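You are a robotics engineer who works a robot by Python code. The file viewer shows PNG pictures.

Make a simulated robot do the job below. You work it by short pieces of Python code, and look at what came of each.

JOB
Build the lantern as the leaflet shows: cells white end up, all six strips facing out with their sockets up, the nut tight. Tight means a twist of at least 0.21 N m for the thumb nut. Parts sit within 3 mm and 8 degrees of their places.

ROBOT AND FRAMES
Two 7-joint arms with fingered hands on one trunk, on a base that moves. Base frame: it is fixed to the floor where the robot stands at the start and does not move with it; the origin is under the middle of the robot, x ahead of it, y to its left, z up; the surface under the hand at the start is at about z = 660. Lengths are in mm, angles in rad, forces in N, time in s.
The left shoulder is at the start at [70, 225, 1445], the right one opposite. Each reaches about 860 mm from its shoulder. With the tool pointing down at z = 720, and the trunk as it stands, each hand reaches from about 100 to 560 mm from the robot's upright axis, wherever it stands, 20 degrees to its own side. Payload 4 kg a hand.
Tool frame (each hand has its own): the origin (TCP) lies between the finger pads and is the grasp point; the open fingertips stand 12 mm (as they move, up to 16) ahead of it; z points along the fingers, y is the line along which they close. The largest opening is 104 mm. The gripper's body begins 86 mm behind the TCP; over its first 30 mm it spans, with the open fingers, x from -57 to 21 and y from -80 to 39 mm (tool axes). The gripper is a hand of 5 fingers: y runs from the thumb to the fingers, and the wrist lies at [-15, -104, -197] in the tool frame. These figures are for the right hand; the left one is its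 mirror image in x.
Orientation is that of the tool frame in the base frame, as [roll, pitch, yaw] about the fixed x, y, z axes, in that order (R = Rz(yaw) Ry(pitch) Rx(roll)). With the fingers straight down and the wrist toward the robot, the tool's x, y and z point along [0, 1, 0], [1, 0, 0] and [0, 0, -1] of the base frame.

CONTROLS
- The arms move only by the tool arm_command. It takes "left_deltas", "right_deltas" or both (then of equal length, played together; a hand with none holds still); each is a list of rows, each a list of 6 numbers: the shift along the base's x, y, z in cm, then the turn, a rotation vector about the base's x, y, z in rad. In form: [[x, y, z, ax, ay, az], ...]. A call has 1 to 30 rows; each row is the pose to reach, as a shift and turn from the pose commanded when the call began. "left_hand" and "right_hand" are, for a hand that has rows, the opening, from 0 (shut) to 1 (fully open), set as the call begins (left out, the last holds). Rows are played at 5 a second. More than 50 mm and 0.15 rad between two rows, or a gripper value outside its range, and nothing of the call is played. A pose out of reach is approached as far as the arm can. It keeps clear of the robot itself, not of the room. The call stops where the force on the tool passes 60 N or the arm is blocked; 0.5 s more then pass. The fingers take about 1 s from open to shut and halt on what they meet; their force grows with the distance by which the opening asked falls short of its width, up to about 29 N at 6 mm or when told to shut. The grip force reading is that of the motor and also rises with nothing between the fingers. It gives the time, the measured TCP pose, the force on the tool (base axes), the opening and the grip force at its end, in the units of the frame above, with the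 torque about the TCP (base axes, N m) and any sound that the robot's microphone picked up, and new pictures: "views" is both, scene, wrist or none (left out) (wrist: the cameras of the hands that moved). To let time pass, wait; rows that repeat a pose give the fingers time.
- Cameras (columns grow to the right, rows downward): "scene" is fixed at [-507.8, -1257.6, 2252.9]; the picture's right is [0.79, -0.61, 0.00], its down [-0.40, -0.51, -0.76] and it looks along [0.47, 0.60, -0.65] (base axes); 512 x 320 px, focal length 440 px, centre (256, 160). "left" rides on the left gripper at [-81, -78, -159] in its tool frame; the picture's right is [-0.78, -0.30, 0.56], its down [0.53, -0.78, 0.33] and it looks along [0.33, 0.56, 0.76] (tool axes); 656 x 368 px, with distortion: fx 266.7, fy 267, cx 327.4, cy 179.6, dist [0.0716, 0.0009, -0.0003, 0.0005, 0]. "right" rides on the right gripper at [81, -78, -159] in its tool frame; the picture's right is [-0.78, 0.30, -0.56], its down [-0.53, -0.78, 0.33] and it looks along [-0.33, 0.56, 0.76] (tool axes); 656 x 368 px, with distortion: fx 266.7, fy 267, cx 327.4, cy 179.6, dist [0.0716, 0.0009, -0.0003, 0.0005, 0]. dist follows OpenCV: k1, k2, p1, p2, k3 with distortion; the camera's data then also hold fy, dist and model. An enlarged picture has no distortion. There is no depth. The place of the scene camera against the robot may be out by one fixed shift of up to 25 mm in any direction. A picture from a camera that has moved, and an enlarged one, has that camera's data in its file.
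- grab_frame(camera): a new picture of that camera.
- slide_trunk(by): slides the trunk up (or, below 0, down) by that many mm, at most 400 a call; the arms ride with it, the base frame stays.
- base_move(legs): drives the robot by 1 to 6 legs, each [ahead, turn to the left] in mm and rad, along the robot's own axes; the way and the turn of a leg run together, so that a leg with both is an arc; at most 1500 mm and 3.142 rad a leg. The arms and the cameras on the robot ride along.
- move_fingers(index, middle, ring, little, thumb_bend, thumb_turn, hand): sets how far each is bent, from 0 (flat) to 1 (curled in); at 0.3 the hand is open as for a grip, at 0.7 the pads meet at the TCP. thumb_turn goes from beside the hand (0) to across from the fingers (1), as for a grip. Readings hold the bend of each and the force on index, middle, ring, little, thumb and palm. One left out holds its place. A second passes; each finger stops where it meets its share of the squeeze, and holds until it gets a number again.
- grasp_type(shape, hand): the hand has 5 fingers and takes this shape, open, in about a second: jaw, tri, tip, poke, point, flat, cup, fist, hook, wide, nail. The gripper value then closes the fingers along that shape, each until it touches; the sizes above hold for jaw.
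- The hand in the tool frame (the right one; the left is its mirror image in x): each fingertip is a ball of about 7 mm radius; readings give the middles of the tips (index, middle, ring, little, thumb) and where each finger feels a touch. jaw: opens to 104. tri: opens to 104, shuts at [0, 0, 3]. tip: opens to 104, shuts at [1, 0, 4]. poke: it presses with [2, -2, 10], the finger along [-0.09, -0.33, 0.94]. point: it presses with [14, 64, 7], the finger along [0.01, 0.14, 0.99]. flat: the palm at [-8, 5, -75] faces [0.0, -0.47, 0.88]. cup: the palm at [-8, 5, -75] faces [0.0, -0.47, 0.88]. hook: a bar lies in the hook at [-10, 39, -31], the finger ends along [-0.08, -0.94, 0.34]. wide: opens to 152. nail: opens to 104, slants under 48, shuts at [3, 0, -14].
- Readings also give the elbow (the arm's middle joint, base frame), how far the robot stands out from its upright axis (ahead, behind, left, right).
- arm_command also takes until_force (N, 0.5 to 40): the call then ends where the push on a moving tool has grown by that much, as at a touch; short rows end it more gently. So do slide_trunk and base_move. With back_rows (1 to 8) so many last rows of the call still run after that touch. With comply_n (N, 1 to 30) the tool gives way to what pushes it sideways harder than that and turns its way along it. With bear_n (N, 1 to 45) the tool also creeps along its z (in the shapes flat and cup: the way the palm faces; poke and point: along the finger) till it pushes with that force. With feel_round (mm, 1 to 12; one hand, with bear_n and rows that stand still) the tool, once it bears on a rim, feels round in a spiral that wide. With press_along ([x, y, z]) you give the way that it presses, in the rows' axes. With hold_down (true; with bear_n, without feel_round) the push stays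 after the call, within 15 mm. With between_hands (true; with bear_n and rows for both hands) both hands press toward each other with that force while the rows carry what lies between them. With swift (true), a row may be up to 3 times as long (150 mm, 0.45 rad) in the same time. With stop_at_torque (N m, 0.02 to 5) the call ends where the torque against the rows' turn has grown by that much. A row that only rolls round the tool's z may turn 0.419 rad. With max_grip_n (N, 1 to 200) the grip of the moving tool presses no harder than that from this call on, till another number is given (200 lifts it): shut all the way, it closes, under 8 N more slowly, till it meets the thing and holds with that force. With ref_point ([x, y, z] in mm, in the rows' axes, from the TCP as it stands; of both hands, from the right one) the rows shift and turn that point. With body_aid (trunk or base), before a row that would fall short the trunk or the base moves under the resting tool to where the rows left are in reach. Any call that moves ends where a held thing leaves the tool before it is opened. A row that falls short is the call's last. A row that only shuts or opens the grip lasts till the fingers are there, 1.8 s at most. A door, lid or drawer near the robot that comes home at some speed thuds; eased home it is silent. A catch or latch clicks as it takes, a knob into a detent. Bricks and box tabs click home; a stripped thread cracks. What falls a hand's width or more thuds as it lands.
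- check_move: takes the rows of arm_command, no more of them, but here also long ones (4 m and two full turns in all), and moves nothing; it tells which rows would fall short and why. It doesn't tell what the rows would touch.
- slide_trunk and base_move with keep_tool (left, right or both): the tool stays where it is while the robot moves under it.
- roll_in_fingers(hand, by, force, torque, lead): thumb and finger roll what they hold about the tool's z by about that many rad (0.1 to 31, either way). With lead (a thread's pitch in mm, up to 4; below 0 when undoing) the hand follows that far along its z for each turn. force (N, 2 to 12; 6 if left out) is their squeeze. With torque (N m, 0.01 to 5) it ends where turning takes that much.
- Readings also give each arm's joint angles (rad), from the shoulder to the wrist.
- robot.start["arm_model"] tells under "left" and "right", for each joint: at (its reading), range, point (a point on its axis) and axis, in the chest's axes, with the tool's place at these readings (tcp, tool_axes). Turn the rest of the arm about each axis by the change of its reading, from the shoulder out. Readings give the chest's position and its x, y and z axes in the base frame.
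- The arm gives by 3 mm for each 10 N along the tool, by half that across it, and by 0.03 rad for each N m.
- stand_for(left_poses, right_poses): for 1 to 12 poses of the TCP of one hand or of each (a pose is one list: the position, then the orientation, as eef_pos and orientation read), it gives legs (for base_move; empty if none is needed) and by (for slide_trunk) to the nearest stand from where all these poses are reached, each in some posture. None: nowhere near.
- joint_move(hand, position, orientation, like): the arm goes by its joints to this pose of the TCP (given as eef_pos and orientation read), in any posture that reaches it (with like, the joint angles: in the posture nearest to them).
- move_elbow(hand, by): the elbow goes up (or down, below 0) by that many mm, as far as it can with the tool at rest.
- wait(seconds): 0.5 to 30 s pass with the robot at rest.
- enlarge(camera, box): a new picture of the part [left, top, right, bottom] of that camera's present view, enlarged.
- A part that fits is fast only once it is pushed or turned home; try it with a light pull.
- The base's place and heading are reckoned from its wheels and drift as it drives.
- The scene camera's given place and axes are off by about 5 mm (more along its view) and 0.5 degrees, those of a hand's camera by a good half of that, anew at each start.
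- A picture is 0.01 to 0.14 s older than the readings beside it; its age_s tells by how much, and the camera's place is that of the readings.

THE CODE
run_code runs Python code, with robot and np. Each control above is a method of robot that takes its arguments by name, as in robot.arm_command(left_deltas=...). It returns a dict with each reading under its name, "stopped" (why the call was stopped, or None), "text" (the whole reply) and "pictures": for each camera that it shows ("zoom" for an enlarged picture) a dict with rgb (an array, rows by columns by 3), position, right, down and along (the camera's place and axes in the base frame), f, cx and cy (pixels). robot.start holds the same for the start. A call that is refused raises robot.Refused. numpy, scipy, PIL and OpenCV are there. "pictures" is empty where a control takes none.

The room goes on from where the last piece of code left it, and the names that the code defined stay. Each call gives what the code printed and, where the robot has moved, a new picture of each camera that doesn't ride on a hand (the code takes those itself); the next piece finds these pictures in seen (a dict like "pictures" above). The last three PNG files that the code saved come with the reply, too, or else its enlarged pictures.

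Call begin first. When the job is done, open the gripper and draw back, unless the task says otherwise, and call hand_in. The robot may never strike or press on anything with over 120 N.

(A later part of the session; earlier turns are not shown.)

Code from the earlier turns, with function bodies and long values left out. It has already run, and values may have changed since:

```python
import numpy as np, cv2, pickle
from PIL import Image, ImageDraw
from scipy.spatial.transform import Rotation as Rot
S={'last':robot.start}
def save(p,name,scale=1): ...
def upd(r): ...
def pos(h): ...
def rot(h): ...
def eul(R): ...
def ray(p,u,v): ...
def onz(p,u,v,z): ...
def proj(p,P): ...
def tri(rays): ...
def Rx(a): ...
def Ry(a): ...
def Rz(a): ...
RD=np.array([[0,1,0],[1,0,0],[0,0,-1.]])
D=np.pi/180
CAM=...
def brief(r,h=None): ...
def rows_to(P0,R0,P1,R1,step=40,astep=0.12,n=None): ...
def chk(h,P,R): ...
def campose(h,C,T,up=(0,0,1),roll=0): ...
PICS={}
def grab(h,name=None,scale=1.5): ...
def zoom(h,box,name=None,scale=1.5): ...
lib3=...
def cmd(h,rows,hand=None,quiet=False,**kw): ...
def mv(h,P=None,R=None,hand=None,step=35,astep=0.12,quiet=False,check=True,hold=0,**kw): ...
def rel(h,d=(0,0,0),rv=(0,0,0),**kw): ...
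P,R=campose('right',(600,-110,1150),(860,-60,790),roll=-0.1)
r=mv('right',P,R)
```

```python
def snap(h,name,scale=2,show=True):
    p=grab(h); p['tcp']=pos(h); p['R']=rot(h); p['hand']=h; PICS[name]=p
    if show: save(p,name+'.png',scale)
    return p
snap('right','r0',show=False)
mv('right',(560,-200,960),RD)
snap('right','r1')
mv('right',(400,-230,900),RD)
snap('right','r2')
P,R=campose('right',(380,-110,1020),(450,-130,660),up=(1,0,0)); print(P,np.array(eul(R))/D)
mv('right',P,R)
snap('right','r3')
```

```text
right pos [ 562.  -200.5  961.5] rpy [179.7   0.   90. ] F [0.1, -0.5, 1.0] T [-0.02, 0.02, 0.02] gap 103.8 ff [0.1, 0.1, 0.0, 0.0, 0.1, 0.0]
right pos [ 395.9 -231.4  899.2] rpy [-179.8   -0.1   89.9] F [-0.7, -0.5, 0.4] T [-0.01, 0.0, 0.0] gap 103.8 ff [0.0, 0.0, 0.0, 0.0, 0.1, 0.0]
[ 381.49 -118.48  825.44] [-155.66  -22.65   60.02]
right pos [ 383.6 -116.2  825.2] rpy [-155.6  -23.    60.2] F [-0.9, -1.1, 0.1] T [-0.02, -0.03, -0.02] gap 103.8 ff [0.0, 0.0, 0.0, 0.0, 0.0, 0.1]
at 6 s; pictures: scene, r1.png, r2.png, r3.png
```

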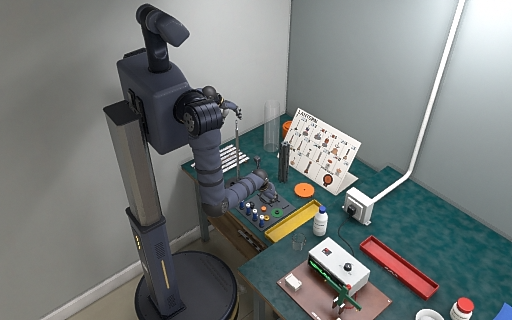

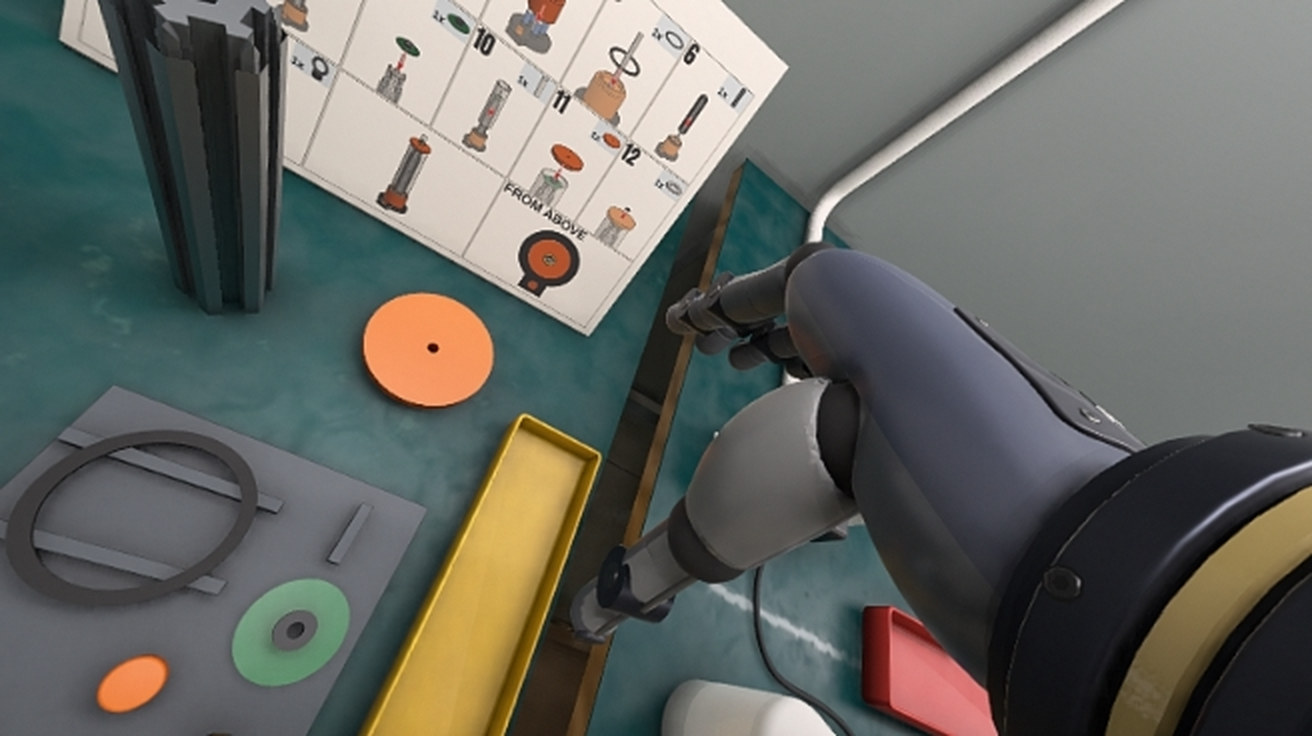

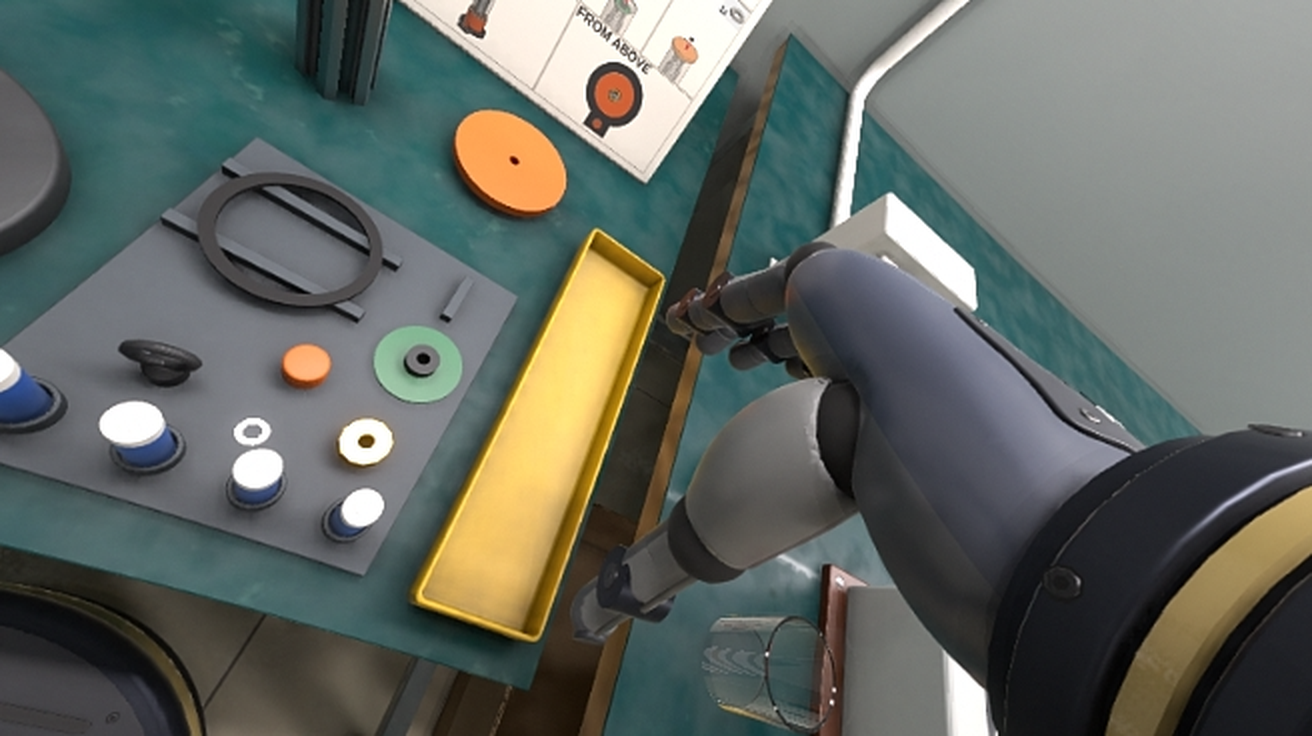

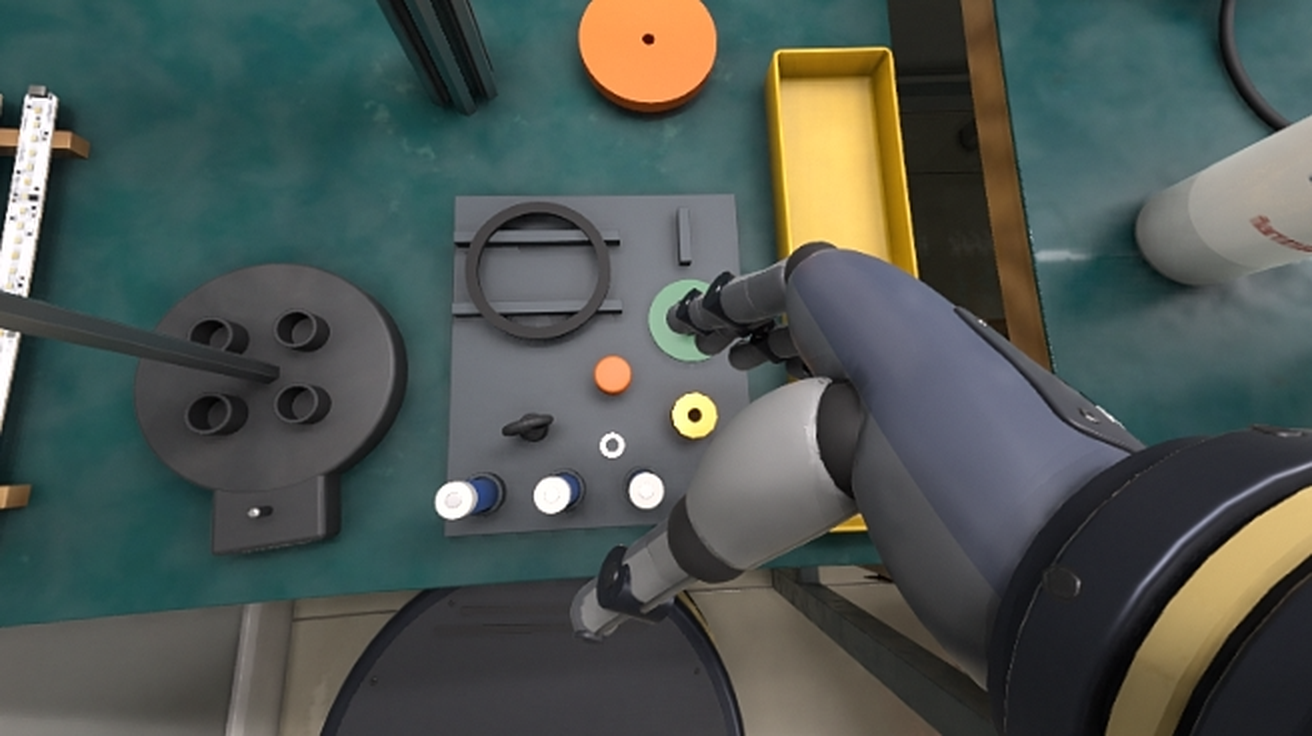

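```python
r=upd(robot.wait(seconds=1)); brief(r,'right')
r=upd(robot.wait(seconds=1)); brief(r,'right')
snap('right','r3',show=False)
zoom('right',[60,120,215,285],'z1',2)
zoom('right',[210,170,370,275],'z2',2)
zoom('right',[215,90,375,185],'z3',2)
```

```text
right pos [ 383.6 -116.6  825.3] rpy [-155.7  -23.    60.3] F [0.5, 0.2, 0.6] T [-0.01, 0.0, 0.02] gap 103.8 ff [0.0, 0.1, 0.1, 0.0, 0.0, 0.0]
right pos [ 383.6 -116.6  825.4] rpy [-155.7  -23.    60.3] F [1.0, 0.1, -0.4] T [0.02, 0.0, -0.03] gap 103.8 ff [0.0, 0.0, 0.0, 0.0, 0.0, 0.1]
at 8 s; pictures: scene, z1.png, z2.png, z3.png
```

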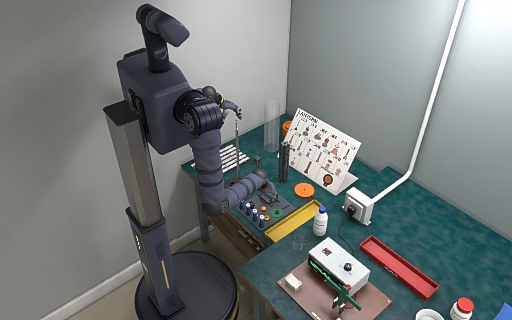

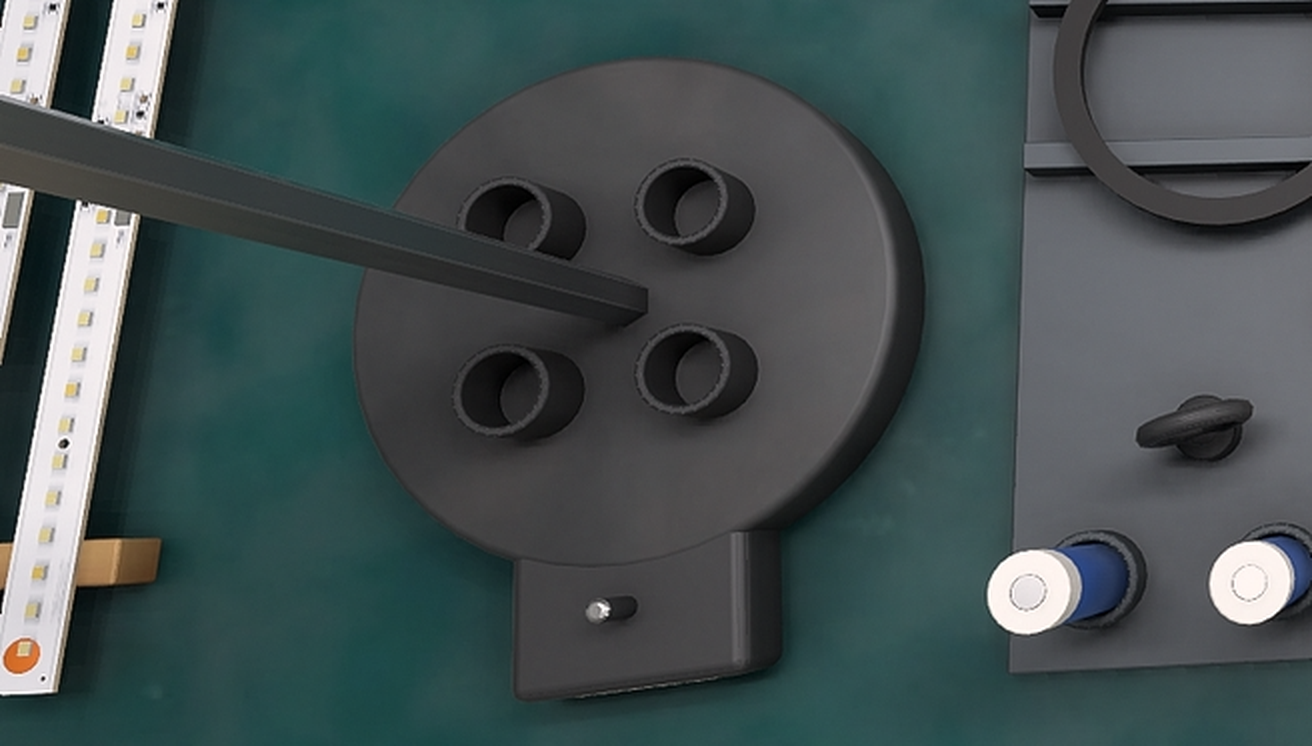

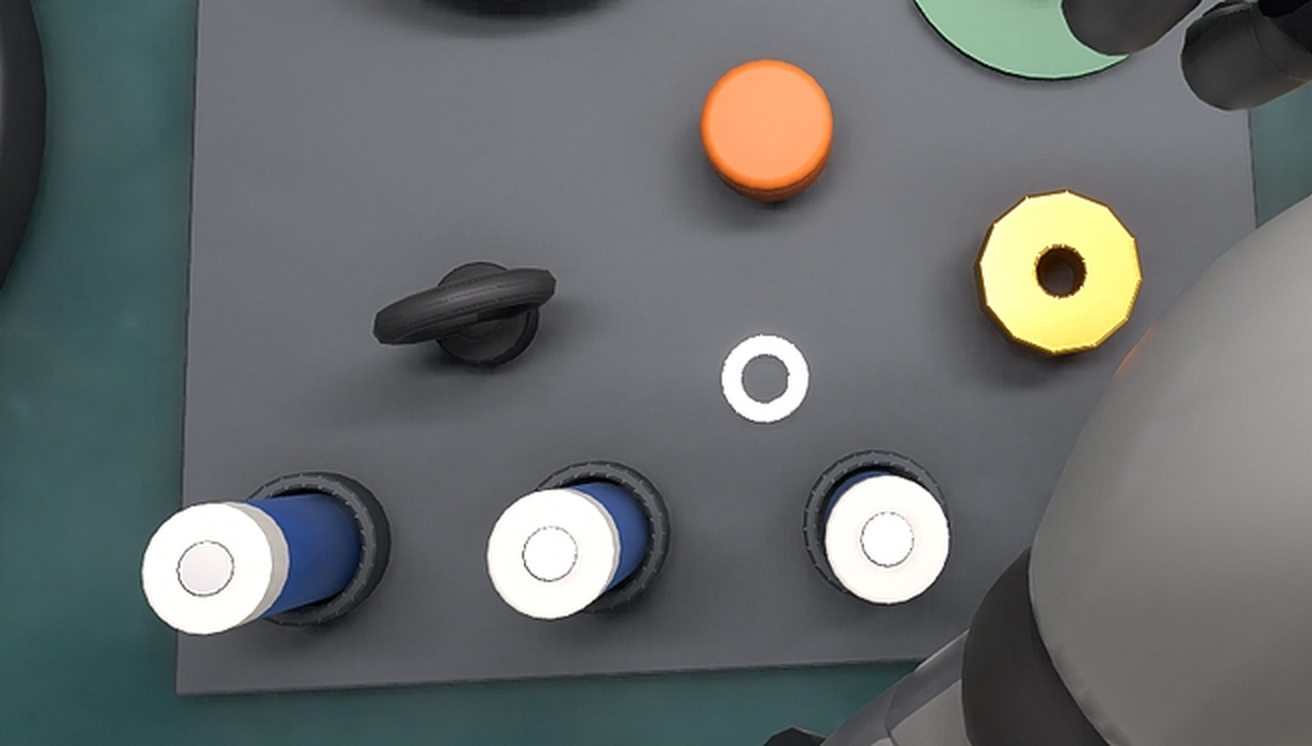

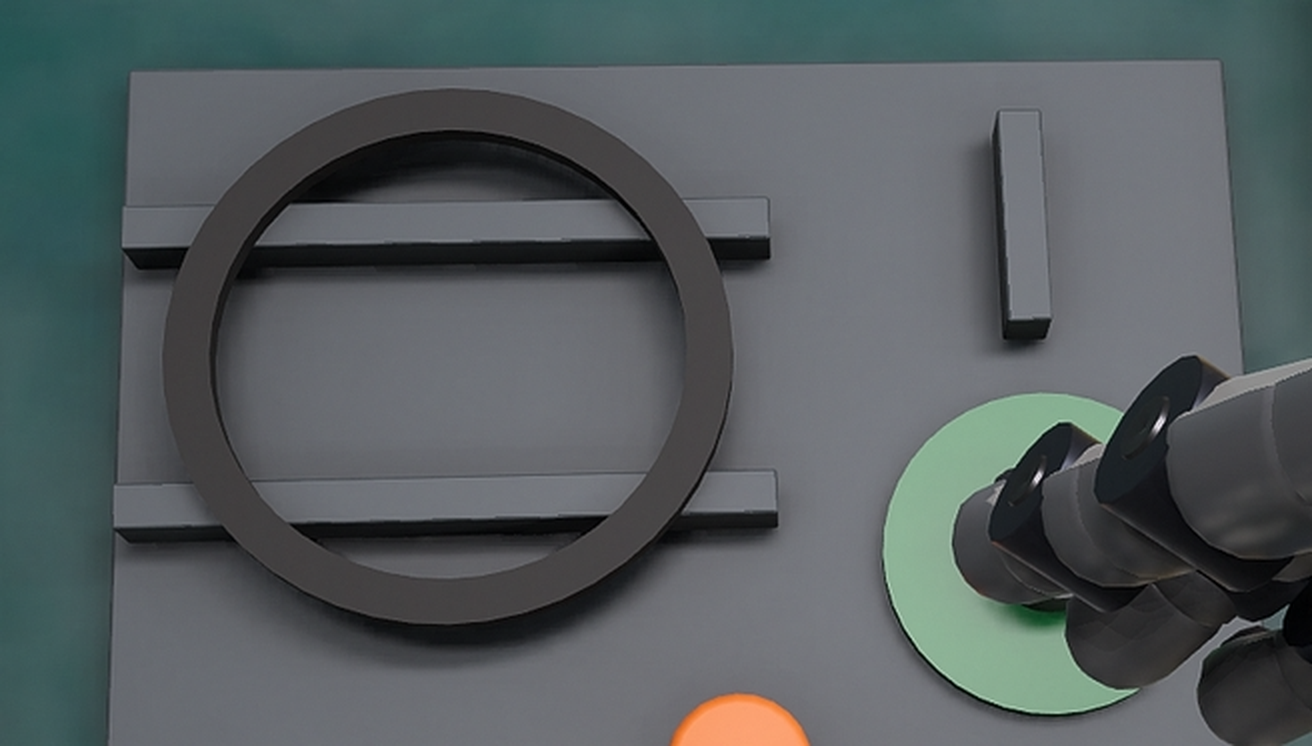

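```python
import time
t=time.time(); p=zoom('right',[210,170,370,275]); print(time.time()-t)
print({k:v for k,v in p.items() if k!='rgb'})
t=time.time(); p=grab('right'); print(time.time()-t)
print({k:v for k,v in p.items() if k!='rgb'})
np.set_printoptions(precision=5)
R=rot('right'); print(R.T@(p['position']-pos('right')), R.T@p['right'],R.T@p['down'],R.T@p['along'])
np.set_printoptions(precision=2)
```

```text
1.141143560409546
{'position': array([ 380.2, -110.1, 1019.4]), 'right': array([ 0.  , -1.  ,  0.05]), 'down': array([-0.98, -0.01, -0.19]), 'along': array([ 0.19, -0.05, -0.98]), 'f': 957.1, 'cx': 459.5, 'cy': 34.1, 'age_s': 0.075}
2.0415165424346924
{'position': array([ 380.2, -110.1, 1019.4]), 'right': array([ 0.  , -1.  ,  0.05]), 'down': array([-0.98, -0.01, -0.19]), 'along': array([ 0.19, -0.05, -0.98]), 'f': 266.7, 'cx': 327.4, 'cy': 179.6, 'fy': 267.0, 'dist': array([ 0.07,  0.  , -0.  ,  0.  ,  0.  ]), 'model': 'radial', 'age_s': 0.075}
[  79.37062  -78.56902 -158.79869] [-0.77556  0.29597 -0.5576 ] [-0.53508 -0.77681  0.33192] [-0.33507  0.55585  0.76085]
at 8 s; pictures: 048_zoom.png
```

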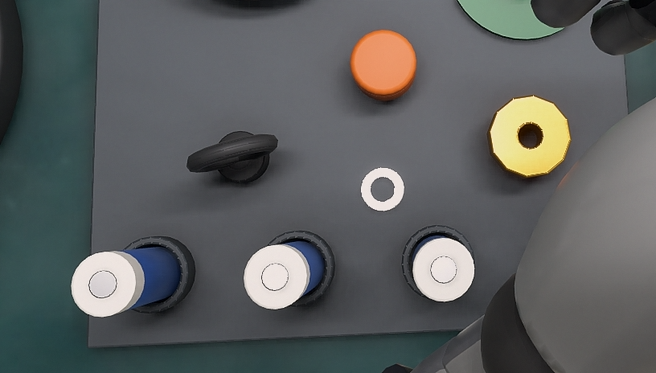

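```python
np.set_printoptions(precision=4)
for n in ['r0','r1','r2','r3']:
    p=PICS[n];R=p['R']; print(n,R.T@(p['position']-p['tcp']), R.T@p['right'],R.T@p['along'])
np.set_printoptions(precision=2)
for i in range(4):
    r=upd(robot.wait(seconds=0.5)); p=grab('right'); print(r['right_eef_pos'],r['right_orientation'],p['position'],r['right_joint angles'],r['chest position'])
for d in [(0,0,1),(0,0,1),(0,0,1),(0.1,0,0),(0.1,0,0),(0.1,0,0),(0,0,0),(0,0,0)]:
    r=cmd('right',[list(d)+[0,0,0]],quiet=True); p=grab('right'); print(d,r['right_eef_pos'],r['right_orientation'],p['position'],rot('right').T@(p['position']-pos('right')))
```

```text
r0 [  80.5628  -78.1149 -159.5246] [-0.7759  0.2972 -0.5567] [-0.3321  0.5578  0.7607]
r1 [  80.8372  -77.9751 -159.2386] [-0.7761  0.2973 -0.5561] [-0.3335  0.5551  0.762 ]
r2 [  80.3243  -77.3257 -161.743 ] [-0.7757  0.2964 -0.5571] [-0.3346  0.5553  0.7614]
r3 [  79.3706  -78.569  -158.7987] [-0.7756  0.296  -0.5576] [-0.3351  0.5559  0.7608]
[383.6, -116.6, 825.4] [-2.717, -0.401, 1.052] [ 380.1 -110.1 1019.4] [-0.138, 0.244, -0.368, 1.527, 0.279, -0.866, 0.873] [0.8, -0.3, 1444.0]
[383.6, -116.6, 825.4] [-2.717, -0.401, 1.052] [ 380.1 -110.1 1019.4] [-0.138, 0.244, -0.368, 1.527, 0.279, -0.866, 0.873] [0.8, -0.3, 1444.0]
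[383.6, -116.6, 825.4] [-2.717, -0.401, 1.052] [ 380.1 -110.1 1019.4] [-0.138, 0.244, -0.368, 1.527, 0.279, -0.866, 0.873] [0.8, -0.3, 1444.0]
[383.6, -116.6, 825.4] [-2.717, -0.401, 1.052] [ 380.1 -110.1 1019.4] [-0.138, 0.244, -0.368, 1.527, 0.279, -0.866, 0.873] [0.8, -0.3, 1444.0]
(0, 0, 1) [383.8, -116.5, 834.7] [-2.717, -0.401, 1.052] [ 380.6 -109.6 1030.9] [  80.64  -79.35 -160.48]
(0, 0, 1) [383.4, -117.8, 845.1] [-2.717, -0.401, 1.052] [ 381.9 -109.  1040.1] [  82.47  -78.01 -158.8 ]
(0, 0, 1) [384.1, -116.5, 853.0] [-2.717, -0.401, 1.052] [ 381.1 -109.1 1050. ] [  81.44  -79.64 -160.93]
(0.1, 0, 0) [384.7, -117.8, 854.0] [-2.717, -0.401, 1.052] [ 381.8 -109.5 1049.6] [  81.66  -79.3  -159.31]
(0.1, 0, 0) [386.2, -117.8, 853.3] [-2.717, -0.401, 1.052] [ 384.1 -110.2 1049.6] [  81.74  -78.65 -160.4 ]
(0.1, 0, 0) [387.9, -117.5, 855.3] [-2.717, -0.401, 1.052] [ 384.2 -111.6 1049.5] [  78.83  -78.72 -159.22]
(0, 0, 0) [388.0, -117.6, 855.2] [-2.717, -0.401, 1.052] [ 384.3 -111.8 1049.4] [  78.75  -78.69 -159.27]
(0, 0, 0) [388.0, -117.5, 855.3] [-2.717, -0.401, 1.052] [ 384.3 -111.7 1049.5] [  78.75  -78.69 -159.27]
at 14 s; pictures: scene
```

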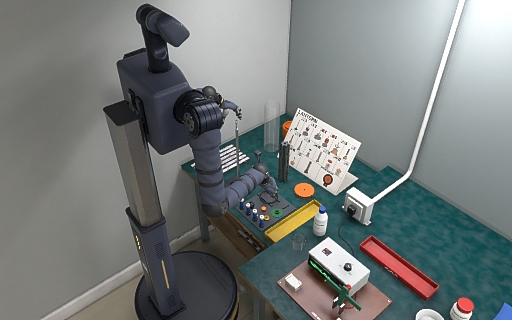

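```python
lib4 = r'''
from scipy import ndimage as ndi
from scipy.optimize import least_squares
EST={h:dict(P=np.array(S['last'][h+'_eef_pos'],float),n=1) for h in ['left','right']}
def pos(h): return EST[h]['P'].copy()
def rpos(h): return np.array(S['last'][h+'_eef_pos'],float)
def resync(h=None):
    for hh in ([h] if h else ['left','right']): EST[hh]=dict(P=rpos(hh),n=1)
def _track(h,r,dP,special):
    m=np.array(r[h+'_eef_pos'],float); e=EST[h]
    if special or r.get('stopped') or np.linalg.norm(e['P']+dP-m)>4.0:
        EST[h]=dict(P=m,n=1); return
    e['P']=e['P']+dP
    if np.linalg.norm(dP)>0.2:
        if np.linalg.norm(dP)>60: e['n']=min(e['n'],2)
        e['n']=min(e['n']+1,8); e['P']=e['P']+(m-e['P'])/e['n']
def cmd(h,rows,hand=None,quiet=False,**kw):
    a={h+'_deltas':[[float(x) for x in r] for r in rows]}
    if hand is not None: a[h+'_hand']=float(hand)
    r=upd(robot.arm_command(**a,**kw))
    _track(h,r,np.array(rows[-1][:3],float)*10,any(k in kw for k in ['bear_n','comply_n','ref_point','body_aid']))
    if not quiet: brief(r,h)
    elif r.get('stopped'): print('STOPPED',r['stopped'])
    for k in r:
        if 'sound' in k or 'heard' in k: print('   ',k,r[k])
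    return r
# camera mount: true camera pose from the estimated TCP pose
MOUNT={h:dict(p=CAM[h]['p'].copy(),R=CAM[h]['R'].copy()) for h in CAM}
def fix(p):
    h=p['hand']; Rc=p['R']@MOUNT[h]['R']
    p['position']=p['tcp']+p['R']@MOUNT[h]['p']; p['right'],p['down'],p['along']=Rc.T.copy()
    return p
def _tag(p,h):
    p['hand']=h; p['tcp']=pos(h); p['R']=rot(h); p['rtcp']=rpos(h)
    p['raw']={k:np.array(p[k]) for k in ['position','right','down','along']}
    return fix(p)
def grab(h,name=None,scale=2):
    p=robot.grab_frame(camera=h)['pictures'][h]
    if h!='scene': _tag(p,h)
    if name: PICS[name]=p; save(p,name+'.png',scale)
    return p
def zoom(h,box,name=None,scale=2):
    p=robot.enlarge(camera=h,box=[int(round(b)) for b in box])['pictures']['zoom']
    if h!='scene': _tag(p,h)
    if name: PICS[name]=p; save(p,name+'.png',scale)
    return p
def campic(h):
    if h=='scene': return {k:v for k,v in robot.start['pictures']['scene'].items() if k!='rgb'}
    p=dict(hand=h,tcp=pos(h),R=rot(h),f=266.7,fy=267.0,cx=327.4,cy=179.6,dist=np.array([0.0716,0.0009,-0.0003,0.0005,0]))
    return fix(p)
def zoomat(h,P,size,name=None,scale=2):
    # size: height of the view in mm at the point
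    c=campic(h); u,v=proj(c,P); dep=(np.array(P)-c['position'])@c['along']
    W,H=(512,320) if h=='scene' else (656,368)
    if dep<=0 or not(0<u<W and 0<v<H): raise ValueError('out of view %s %s'%(u,v))
    hh=min(max(size*c['f']/dep/2,12),H/2); hw=hh*W/H
    return zoom(h,[max(0,u-hw),max(0,v-hh),min(W,u+hw),min(H,v+hh)],name,scale)
def rect(p,C,half,res=0.1,ex=(0,-1,0),ey=(-1,0,0)):
    hx,hy=(half,half) if np.isscalar(half) else half
    a=np.arange(-hx,hx+1e-6,res); b=np.arange(-hy,hy+1e-6,res); A,B=np.meshgrid(a,b)
    P=np.array(C,float)+A.reshape(-1,1)*np.array(ex)+B.reshape(-1,1)*np.array(ey)
    uv=proj(p,P).astype(np.float32).reshape(len(b),len(a),2)
    return cv2.remap(p['rgb'],uv[...,0]-PO,uv[...,1]-PO,cv2.INTER_CUBIC)
PO=0.0
def samp(p,P,sig=0.8):
    key='_f%g'%sig
    if key not in p: p[key]=cv2.GaussianBlur(p['rgb'].astype(np.float32),(0,0),sig)
    sh=P.shape[:-1]; uv=proj(p,P.reshape(-1,3))-PO
    out=np.stack([ndi.map_coordinates(p[key][...,c],[uv[:,1],uv[:,0]],order=1,mode='nearest') for c in range(3)],-1)
    return out.reshape(*sh,3)
def fitcirc(p,C,r,search=3.0,rtol=0.6,n=(0,0,1),arc=None,sign=0,fixr=False):
    C=np.array(C,float); n=np.array(n,float); n/=np.linalg.norm(n)
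    e1=np.array([1.,0,0]) if abs(n[0])<0.9 else np.array([0,1.,0]); e1-=n*(e1@n); e1/=np.linalg.norm(e1); e2=np.cross(n,e1)
    th=np.linspace(0,2*np.pi,90,endpoint=False) if arc is None else np.linspace(arc[0],arc[1],70)
    U=np.cos(th)[:,None]*e1+np.sin(th)[:,None]*e2
    px=np.linalg.norm(C-p['position'])/p['f']; e=max(px*0.9,0.1)
    def g(Pc,Uc):
        d=samp(p,Pc+Uc*e)-samp(p,Pc-Uc*e)
        return np.linalg.norm(d,axis=-1) if sign==0 else np.maximum(sign*d.mean(-1),0)
    st=max(px,search/14); o=np.arange(-search,search+1e-6,st); A,B=np.meshgrid(o,o)
    cs=C+A.reshape(-1,1)*e1+B.reshape(-1,1)*e2; best=(-1,)
    for rr in ([r] if fixr else np.arange(r-rtol,r+rtol+1e-6,max(st*0.8,0.15))):
        s=np.sqrt(g(cs[:,None,:]+rr*U[None],U[None])).mean(1); i=s.argmax()
        if s[i]>best[0]: best=(s[i],cs[i],rr)
    _,c,rr=best
    for w in (max(2.5*px,st*1.5),2*px):
        dr=np.linspace(-w,w,31); G=g(c+(rr+dr)[None,:,None]*U[:,None,:],U[:,None,:])
        k=G.argmax(1); ok=(k>0)&(k<30)&(G.max(1)>0.25*np.median(G.max(1)))
        pts=(rr+dr[k])[:,None]*np.c_[np.cos(th),np.sin(th)]; pts=pts[ok]
        if len(pts)<12: return None
        f=least_squares(lambda x:np.linalg.norm(pts-x[:2],axis=1)-(r if fixr else x[2]),[0,0,rr],loss='cauchy',f_scale=px*0.4)
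        c=c+f.x[0]*e1+f.x[1]*e2; rr=r if fixr else f.x[2]
    inl=(np.abs(f.fun)<px*0.8).sum()/len(th)
    return dict(c=c,r=rr,inl=inl,ray=(np.array(p['position'],float),(c-p['position'])/np.linalg.norm(c-p['position'])),n=n,uv=proj(p,c))
def circ(C,r,n=(0,0,1),k=72):
    n=np.array(n,float); n/=np.linalg.norm(n)
    e1=np.array([1.,0,0]) if abs(n[0])<0.9 else np.array([0,1.,0]); e1-=n*(e1@n); e1/=np.linalg.norm(e1); e2=np.cross(n,e1)
    th=np.linspace(0,2*np.pi,k); return np.array(C,float)+r*(np.cos(th)[:,None]*e1+np.sin(th)[:,None]*e2)
def over(p,name,curves=(),pts=(),scale=2,dots=True):
    im=Image.fromarray(p['rgb']); im=im.resize((int(im.width*scale),int(im.height*scale)),Image.LANCZOS); d=ImageDraw.Draw(im)
    cols=['red','lime','cyan','magenta','yellow','white']
    for i,c in enumerate(curves):
        uv=(np.atleast_2d(proj(p,c))-PO+0.5)*scale-0.5
        if dots and len(uv)>20:
            for u,v in uv: d.ellipse([u-1,v-1,u+1,v+1],fill=cols[i%6])
        else: d.line([tuple(x) for x in uv],fill=cols[i%6],width=1)
    for i,P in enumerate(pts):
        u,v=(proj(p,P)-PO+0.5)*scale-0.5; d.line([u-6,v,u+6,v],fill=cols[i%6]); d.line([u,v-6,u,v+6],fill=cols[i%6])
    if name: im.save(name+'.png')
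    return im
def sheet(ims,name,cols=2):
    ims=[Image.fromarray(i) if isinstance(i,np.ndarray) else i for i in ims]
    w=max(i.width for i in ims);hh=max(i.height for i in ims); rows=(len(ims)+cols-1)//cols
    o=Image.new('RGB',(w*cols,hh*rows))
    for k,i in enumerate(ims): o.paste(i,((k%cols)*w,(k//cols)*hh))
    o.save(name+'.png')
'''
open('lib4.py','w').write(lib4); exec(lib4)
EST['right']=dict(P=np.array([387.0,-117.2,854.4]),n=6)
r2,r3,r1=PICS['r2'],PICS['r3'],PICS['r1']
def T(*obs): 
    return tri([ray(p,u/2,v/2) for p,u,v in obs])
F0={}
for n,obs in dict(caphole=[(r2,514,160),(r3,648,39),(r1,433,348)],washer=[(r2,252,431),(r3,612,445)],nut=[(r2,366,441),(r3,694,414)],knob=[(r2,306,362),(r3,613,373),(r1,132,683)],hub=[(r2,423,358),(r1,295,630)],c2=[(r2,131,424),(r3,552,495)],c3=[(r2,257,468),(r3,646,490)],matFR=[(r2,517,296),(r3,735,194),(r1,426,508)],matFL=[(r2,256,138),(r3,455,196),(r1,114,386)]).items():
    F0[n],e=T(*obs); print(n,F0[n],np.array(e))
```

```text
caphole [ 688.27 -121.12  675.87] [2.85 3.43 0.71]
washer [ 391.79 -101.42  687.97] [0.01 0.01]
nut [ 410.91 -151.63  694.27] [0.56 0.56]
knob [439.35 -99.26 683.37] [1.53 2.81 1.33]
hub [ 481.02 -151.21  681.38] [0.01 0.01]
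c2 [365.13 -73.28 742.41] [0.5 0.5]
c3 [ 367.69 -120.37  742.01] [0.05 0.05]
matFR [ 575.49 -184.57  665.57] [2.23 3.43 1.37]
matFL [567.3   13.43 663.25] [2.43 3.04 0.81]
at 14 s; pictures: none, as the robot has not moved
```

```python
lib5 = r'''
OBS={'rod':(430,103,10,660,1085),'core':(655,16,30,660,915),'tube':(772,260,48,660,952),'bottle':(520,-420,45,660,860),'base':(430,103,80,660,700)}
def hand_spheres(h):
    s=1 if h=='right' else -1
    L=[((6*s,59,3),10),((-11*s,59,4),10),((-28*s,60,0),10),((-43*s,57,-19),10),((0,-60,2),10),((0,-55,-35),16),((0,-45,-75),26),
       ((5*s,55,-35),14),((-20*s,55,-35),14),((-42*s,50,-45),14),((0,20,-80),26),((-35*s,20,-80),26),((-15*s,-25,-105),42),((-15*s,-60,-145),48),((-15*s,-104,-197),55),((81*s,-78,-159),32),((50*s,-78,-165),20)]
    return np.array([l[0] for l in L],float),np.array([l[1] for l in L],float)
def clear(h,P,R,skip=()):
    c,r=hand_spheres(h); W=np.array(P)+c@R.T; out={}
    for n,(x,y,rad,z0,z1) in OBS.items():
        if n in skip: continue
        dr=np.maximum(np.hypot(W[:,0]-x,W[:,1]-y)-rad,0); dz=np.maximum(W[:,2]-z1,0)
        out[n]=float((np.hypot(dr,dz)-r).min())
    out['table']=float((W[:,2]-660-r).min())
    return out
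def pathclear(h,P1,R1,P0=None,R0=None,skip=()):
    P0=pos(h) if P0 is None else np.array(P0,float); R0=rot(h) if R0 is None else R0
    rv=Rot.from_matrix(R1@R0.T).as_rotvec(); out={}
    for t in np.linspace(0,1,25):
        for k,v in clear(h,P0+(np.array(P1)-P0)*t,Rot.from_rotvec(rv*t).as_matrix()@R0,skip).items(): out[k]=min(out.get(k,1e9),round(v))
    return out
'''
open('lib5.py','w').write(lib5); exec(lib5)
views=[((380,-110,1040),(450,-100,660),0.0),((330,-140,1000),(470,-60,660),0.5),((330,-140,1000),(440,-140,660),-0.5),((300,-60,980),(450,-190,660),-0.3),((420,-200,1030),(440,-130,660),0.3),((280,-130,960),(440,-140,660),0.0),((470,-130,1040),(430,-130,660),0.2),((400,-30,1030),(450,-190,660),-0.7),((380,-230,1010),(450,-140,660),0.8)]
P0,R0=pos('right'),rot('right')
for C,T_,ro in views:
    P,R=campose('right',C,T_,up=(1,0,0),roll=ro)
    print(P,np.array(eul(R))/D,pathclear('right',P,R,P0,R0),chk('right',P,R)[:100].split('\n')[0]); P0,R0=P,R
```

```text
[ 379.61 -102.55  845.4 ] [-152.51  -26.4    58.7 ] {'rod': 175, 'core': 217, 'tube': 446, 'bottle': 189, 'base': 172, 'table': 138} every row is in reach
[373.22 -78.1  820.48] [-140.59  -44.68   22.46] {'rod': 157, 'core': 217, 'tube': 446, 'bottle': 200, 'base': 148, 'table': 104} every row is in reach
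[ 358.1  -155.05  807.88] [-162.94  -20.28   90.65] {'rod': 157, 'core': 225, 'tube': 450, 'bottle': 169, 'base': 148, 'table': 104} every row is in reach
[ 344.39 -139.    807.62] [-171.6    -2.75   82.81] {'rod': 166, 'core': 246, 'tube': 480, 'bottle': 169, 'base': 179, 'table': 112} every row is in reach
[ 396.83 -151.6   842.79] [-136.48  -28.29   34.99] {'rod': 166, 'core': 244, 'tube': 479, 'bottle': 150, 'base': 180, 'table': 123} every row is in reach
[ 338.59 -133.86  774.32] [-172.27  -31.27   68.38] {'rod': 220, 'core': 244, 'tube': 485, 'bottle': 150, 'base': 174, 'table': 83} every row is in reach
[ 415.67 -120.63  853.22] [-139.57  -15.08   42.73] {'rod': 183, 'core': 209, 'tube': 422, 'bottle': 169, 'base': 174, 'table': 83} every row is in reach
[ 395.02 -126.26  860.78] [-148.14    4.56   97.61] {'rod': 94, 'core': 184, 'tube': 392, 'bottle': 169, 'base': 179, 'table': 138} every row is in reach
[ 393.66 -155.76  830.48] [-129.25  -31.82    1.85] {'rod': 94, 'core': 184, 'tube': 399, 'bottle': 159, 'base': 179, 'table': 106} every row is in reach
at 14 s; pictures: scene
```

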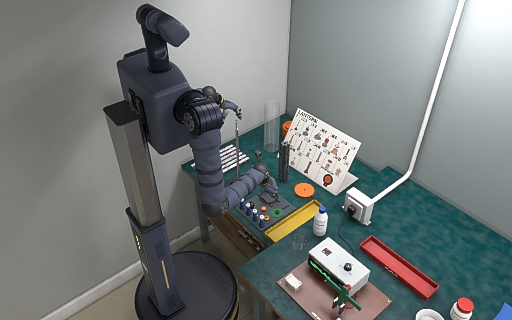

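```python
CAL={'right':[],'left':[]}
def calview(h,targets):
    upd(robot.wait(seconds=0.5))
    v=dict(full=grab(h),z={})
    for n,(P,sz) in targets.items():
        try: v['z'][n]=zoomat(h,P,sz)
        except ValueError: pass
    CAL[h].append(v); return v
TG=dict(A=((400,-115,690),130),cap=(F0['caphole'],110),B=((500,-100,675),140),base=((428,103,690),110))
for i,(C,T_,ro) in enumerate(views):
    C=np.array(C,float)+[0,0,55 if i==5 else 20]
    P,R=campose('right',C,T_,up=(1,0,0),roll=ro)
    mv('right',P,R); print('   est',pos('right'),'aim',P)
    calview('right',TG)
sheet([v['full']['rgb'] for v in CAL['right']],'s',3)
```

```text
right pos [ 379.4 -104.5  866.2] rpy [-152.3  -25.9   58.3] F [0.0, 0.1, 0.2] T [0.0, 0.01, 0.0] gap 103.8 ff [0.0, 0.0, 0.0, 0.0, 0.0, 0.0]
   est [ 378.09 -103.05  865.51] aim [ 377.87 -102.8   865.4 ]
right pos [369.5 -78.5 839.5] rpy [-140.9  -43.3   23. ] F [-0.3, -0.6, 0.4] T [-0.02, 0.02, 0.01] gap 103.8 ff [0.0, 0.0, 0.0, 0.0, 0.1, 0.1]
   est [369.71 -79.96 839.05] aim [369.74 -80.17 838.98]
right pos [ 354.3 -156.7  827.3] rpy [-161.3  -20.6   90.2] F [0.1, 0.1, 0.2] T [0.01, 0.0, 0.03] gap 103.8 ff [0.0, 0.1, 0.0, 0.1, 0.0, 0.0]
   est [ 354.74 -155.6   827.4 ] aim [ 354.95 -155.05  827.45]
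right pos [ 341.4 -135.9  825.2] rpy [-170.7   -3.9   82.7] F [-0.9, 0.6, -0.1] T [0.0, 0.0, 0.0] gap 103.8 ff [0.0, 0.0, 0.0, 0.0, 0.1, 0.0]
   est [ 340.96 -135.75  825.26] aim [ 340.81 -135.7   825.27]
right pos [ 397.  -154.9  861.8] rpy [-136.7  -27.4   34.9] F [0.1, -0.5, 0.3] T [0.0, 0.0, 0.03] gap 103.8 ff [0.1, 0.1, 0.0, 0.0, 0.0, 0.0]
   est [ 396.55 -153.88  862.21] aim [ 396.32 -153.37  862.41]
right pos [ 325.1 -131.7  825.2] rpy [-167.9  -30.    66.1] F [-0.2, 0.6, 0.7] T [0.04, -0.03, 0.03] gap 103.8 ff [0.0, 0.0, 0.1, 0.0, 0.1, 0.1]
   est [ 325.79 -132.57  825.61] aim [ 326.13 -133.    825.82]
right pos [ 415.1 -118.9  873.2] rpy [-139.9  -15.4   42.6] F [1.2, 0.0, 0.4] T [-0.03, -0.01, -0.01] gap 103.8 ff [0.1, 0.0, 0.0, 0.0, 0.0, 0.0]
   est [ 416.13 -120.06  873.03] aim [ 416.65 -120.63  872.94]
right pos [ 393.9 -123.9  879.8] rpy [-147.7    3.3   97.7] F [0.2, -0.1, 0.2] T [-0.02, 0.04, 0.0] gap 103.8 ff [0.0, 0.0, 0.0, 0.1, 0.1, 0.0]
   est [ 393.96 -123.26  879.22] aim [ 393.98 -123.04  879.02]
right pos [ 390.7 -158.7  848.8] rpy [-130.3  -31.4    2.3] F [-0.1, -0.8, 0.5] T [0.02, -0.02, 0.01] gap 103.8 ff [0.0, 0.1, 0.0, 0.0, 0.1, 0.0]
   est [ 391.6  -158.21  849.29] aim [ 391.83 -158.08  849.41]
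at 35 s; pictures: scene, s.png
```

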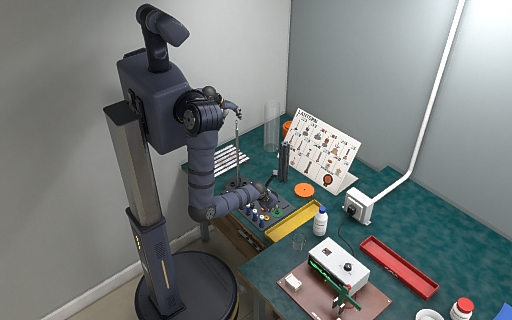

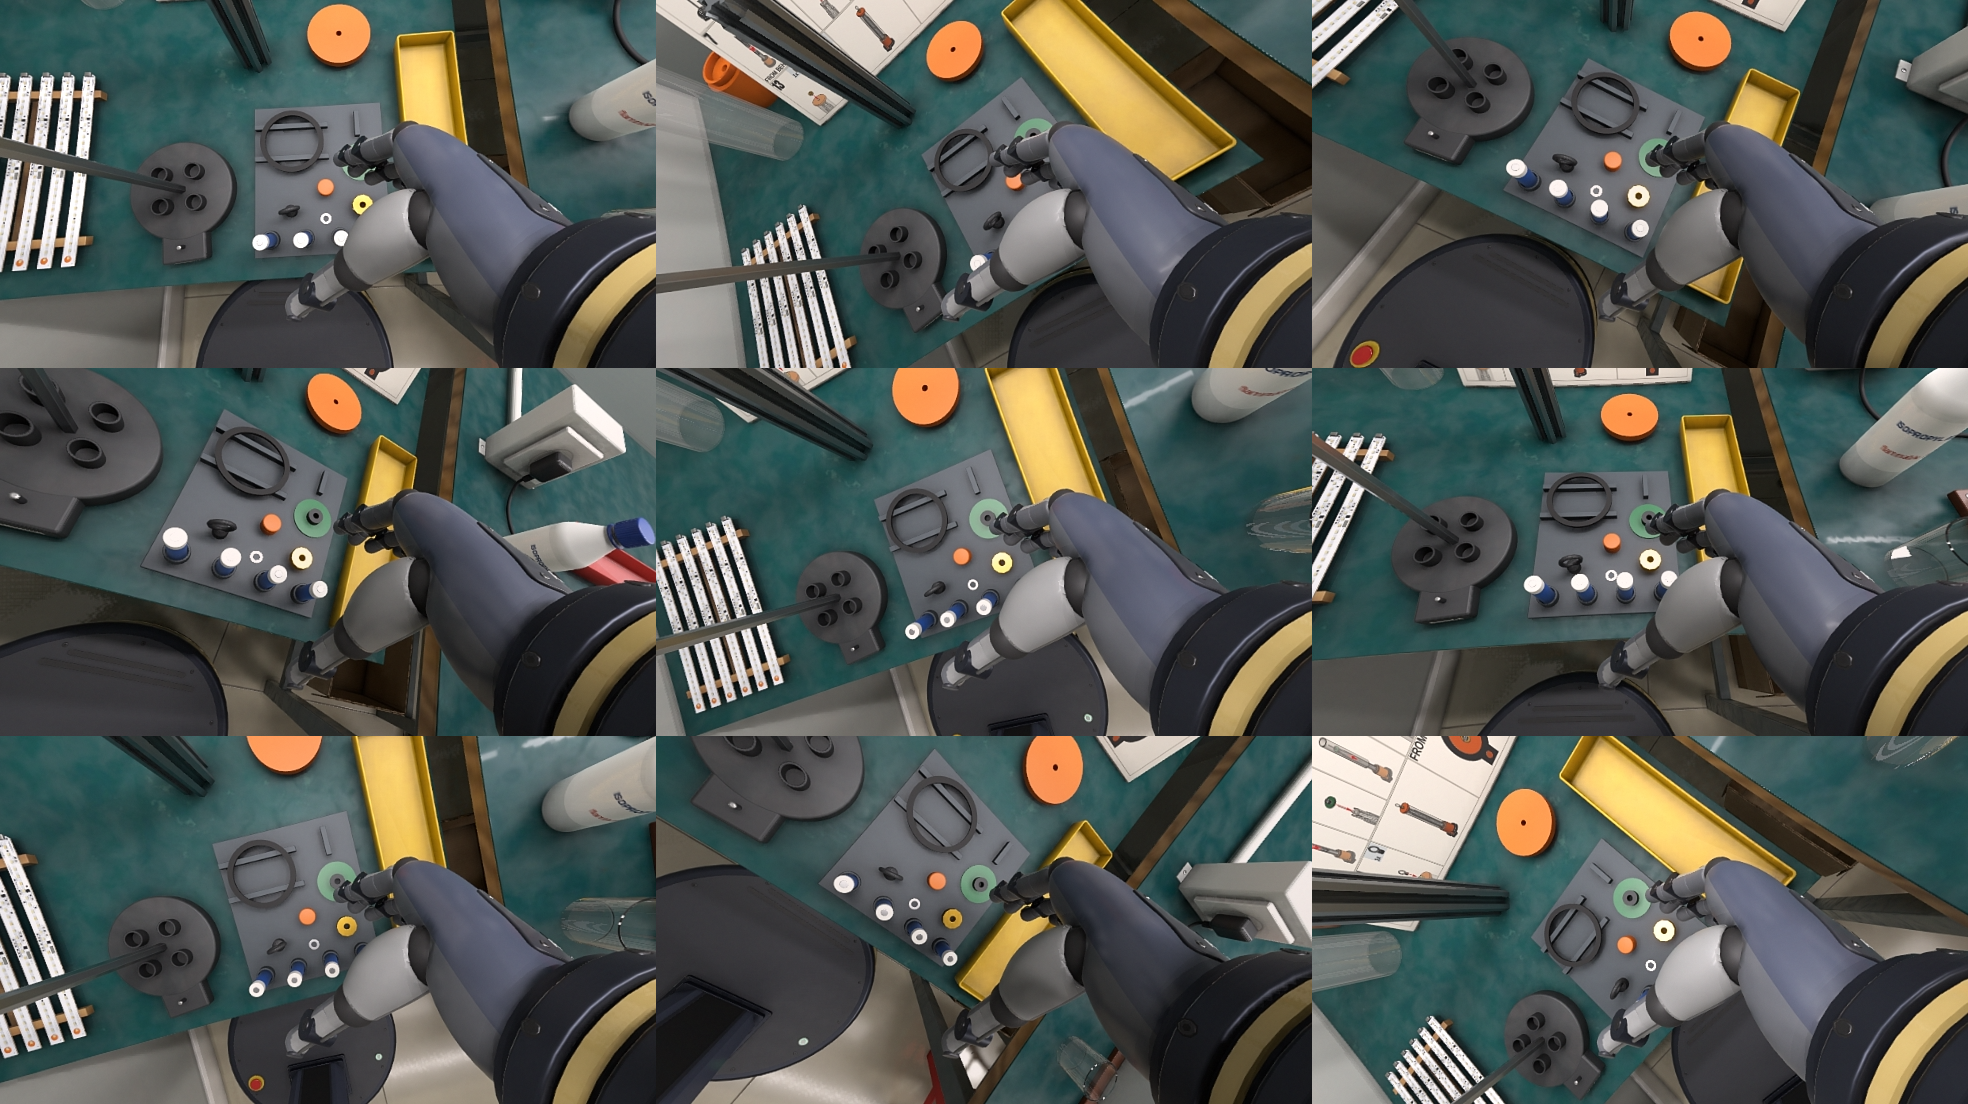

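```python
V=CAL['right']
def sh(pts,V=V):
    rays=[]
    for x,y in pts:
        i=int(y//368)*3+int(x//656); rays.append(ray(V[i]['full'],x%656,y%368))
    return tri(rays)
man=dict(washer=[(326,218),(1596,190),(256,556),(973,584),(1611,575),(314,944),(914,903),(1651,965)],
 nut=[(363,204),(1638,196),(302,558),(1002,563),(1650,559),(347,926),(952,918),(1664,931)],
 cap=[(339,33),(953,49),(1700,39),(336,402),(925,388),(1630,414),(1055,767),(1523,823)],
 knob=[(326,186),(1613,159),(272,522),(961,555),(1612,540),(307,916),(937,880),(1625,944)],
 hub=[(314,516),(988,518),(980,884),(1630,898)],
 c1=[(261,242),(1516,167),(174,537),(912,631),(1534,584),(257,989),(844,883)],
 c2=[(301,240),(1558,188),(230,556),(947,619),(1580,583),(295,980),(884,912)],
 c3=[(1599,208),(279,574),(984,607),(1625,580),(332,970),(919,937)],
 c4=[(1640,228),(320,589),(950,959)],
 pin=[(179,248),(1432,133),(16,496),(853,649),(1438,600),(181,1002),(733,805)],
 ring=[(292,141),(962,160),(1604,103),(254,460),(917,519),(1578,500),(261,873),(942,816),(1573,933)])
F0={}
for n,pts in man.items():
    F0[n],e=sh(pts); print(n,F0[n],np.array(e))
```

```text
washer [393.41 -99.07 663.43] [0.64 4.3  2.42 2.34 2.6  2.42 4.21 4.68]
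nut [ 411.63 -152.03  677.76] [0.55 3.59 2.01 2.49 2.78 2.42 4.73 4.31]
cap [ 683.8  -120.59  675.71] [0.57 2.77 3.45 2.4  2.21 3.34 3.96 3.3 ]
knob [438.56 -99.11 679.41] [0.94 3.83 2.23 1.7  3.15 2.13 4.39 4.25]
hub [ 478.79 -151.04  668.65] [3.77 2.07 2.6  3.06]
c1 [363.52 -20.09 725.97] [1.78 3.32 1.64 2.46 2.38 3.03 3.77]
c2 [365.33 -69.74 726.31] [1.06 2.99 2.37 2.13 2.18 3.12 3.54]
c3 [ 367.85 -119.66  727.41] [3.42 1.64 2.91 2.23 1.88 3.67]
c4 [ 370.   -165.9   731.91] [0.51 2.26 1.93]
pin [356.02  96.31 689.97] [1.66 3.06 1.58 3.05 1.16 2.9  3.1 ]
ring [510.37 -47.19 670.29] [1.5  1.01 4.98 4.41 2.06 1.6  1.49 2.94 4.7 ]
at 35 s; pictures: none, as the robot has not moved
```

```python
def allpics(h):
    for v in CAL[h]:
        yield v['full']
        for z in v['z'].values(): yield z
def norm_xy(p,u,v):
    q=dict(p); q.update(position=np.zeros(3),right=np.array([1.,0,0]),down=np.array([0,1.,0]),along=np.array([0,0,1.]))
    o,d=ray(q,u,v); return d[:2]/d[2]
def BA(obs,F,hands,sig_px,fixedF=False,sp=0.5,sr=0.0007):
    # obs: (hand, view, feature, xy normalised)
    names=sorted({o[2] for o in obs}); vs=sorted({(o[0],o[1]) for o in obs})
    def unpack(x):
        M={h:x[6*i:6*i+6] for i,h in enumerate(hands)}; k=6*len(hands)
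        Fp={n:x[k+3*i:k+3*i+3] for i,n in enumerate(names)}; k+=3*len(names)
        Vp={v:x[k+6*i:k+6*i+6] for i,v in enumerate(vs)}; return M,Fp,Vp
    def res(x):
        M,Fp,Vp=unpack(x); out=[]; cams={}
        for (h,i),d in Vp.items():
            p=CAL[h][i]['full']; R=Rot.from_rotvec(d[3:]*sr).as_matrix()@p['R']; Pt=p['tcp']+d[:3]*sp
            m=M[h]; cams[h,i]=(Pt+R@(CAM[h]['p']+m[:3]),R@CAM[h]['R']@Rot.from_rotvec(m[3:]/1000).as_matrix())
        for h,i,n,xy in obs:
            c,Rc=cams[h,i]; q=Rc.T@(Fp[n]-c); out.append((q[:2]/q[2]-xy)/sig_px)
        out+=list(Vp.values())
        for h in hands: out+=[M[h][:3]/4,M[h][3:]/7]
        return np.concatenate(out)
    x0=np.concatenate([np.zeros(6*len(hands))]+[F[n] for n in names]+[np.zeros(6*len(vs))])
    f=least_squares(res,x0,loss='soft_l1',f_scale=1.5); M,Fp,Vp=unpack(f.x)
    cov=np.linalg.inv(f.jac.T@f.jac); sd=np.sqrt(np.diag(cov))
    rr=f.fun[:2*len(obs)].reshape(-1,2)
    print('mount',M,'sd',sd[:6*len(hands)],'rms(sig)',np.sqrt((rr**2).mean()),'pose dev rms',np.sqrt((np.array(list(Vp.values()))**2).mean(0)))
    for h in hands:
        MOUNT[h]=dict(p=CAM[h]['p']+M[h][:3],R=CAM[h]['R']@Rot.from_rotvec(M[h][3:]/1000).as_matrix())
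        for p in allpics(h): fix(p)
    return Fp,Vp,rr
obs=[]
for n,pts in man.items():
    for x,y in pts:
        i=int(y//368)*3+int(x//656); obs.append(('right',i,n,norm_xy(V[i]['full'],x%656,y%368)))
F1,Vp,rr=BA(obs,F0,['right'],0.6/267)
for n in F1: print(n,F1[n])
```

```text
mount {'right': array([-0.06, -7.85,  2.35,  2.54,  2.49, -0.54])} sd [1.71 2.18 2.24 3.21 3.57 4.44] rms(sig) 0.7089589779580715 pose dev rms [0.64 1.11 0.33 0.19 0.19 0.13]
c1 [357.02 -18.42 727.75]
c2 [358.83 -67.99 728.52]
c3 [ 361.15 -117.84  730.  ]
c4 [ 363.03 -166.91  731.23]
cap [ 676.05 -118.3   680.03]
hub [ 471.89 -148.49  676.09]
knob [432.32 -96.99 682.96]
nut [ 405.45 -149.57  681.72]
pin [349.66  97.65 691.16]
ring [504.18 -45.03 673.27]
washer [387.39 -97.01 667.64]
at 35 s; pictures: none, as the robot has not moved
```

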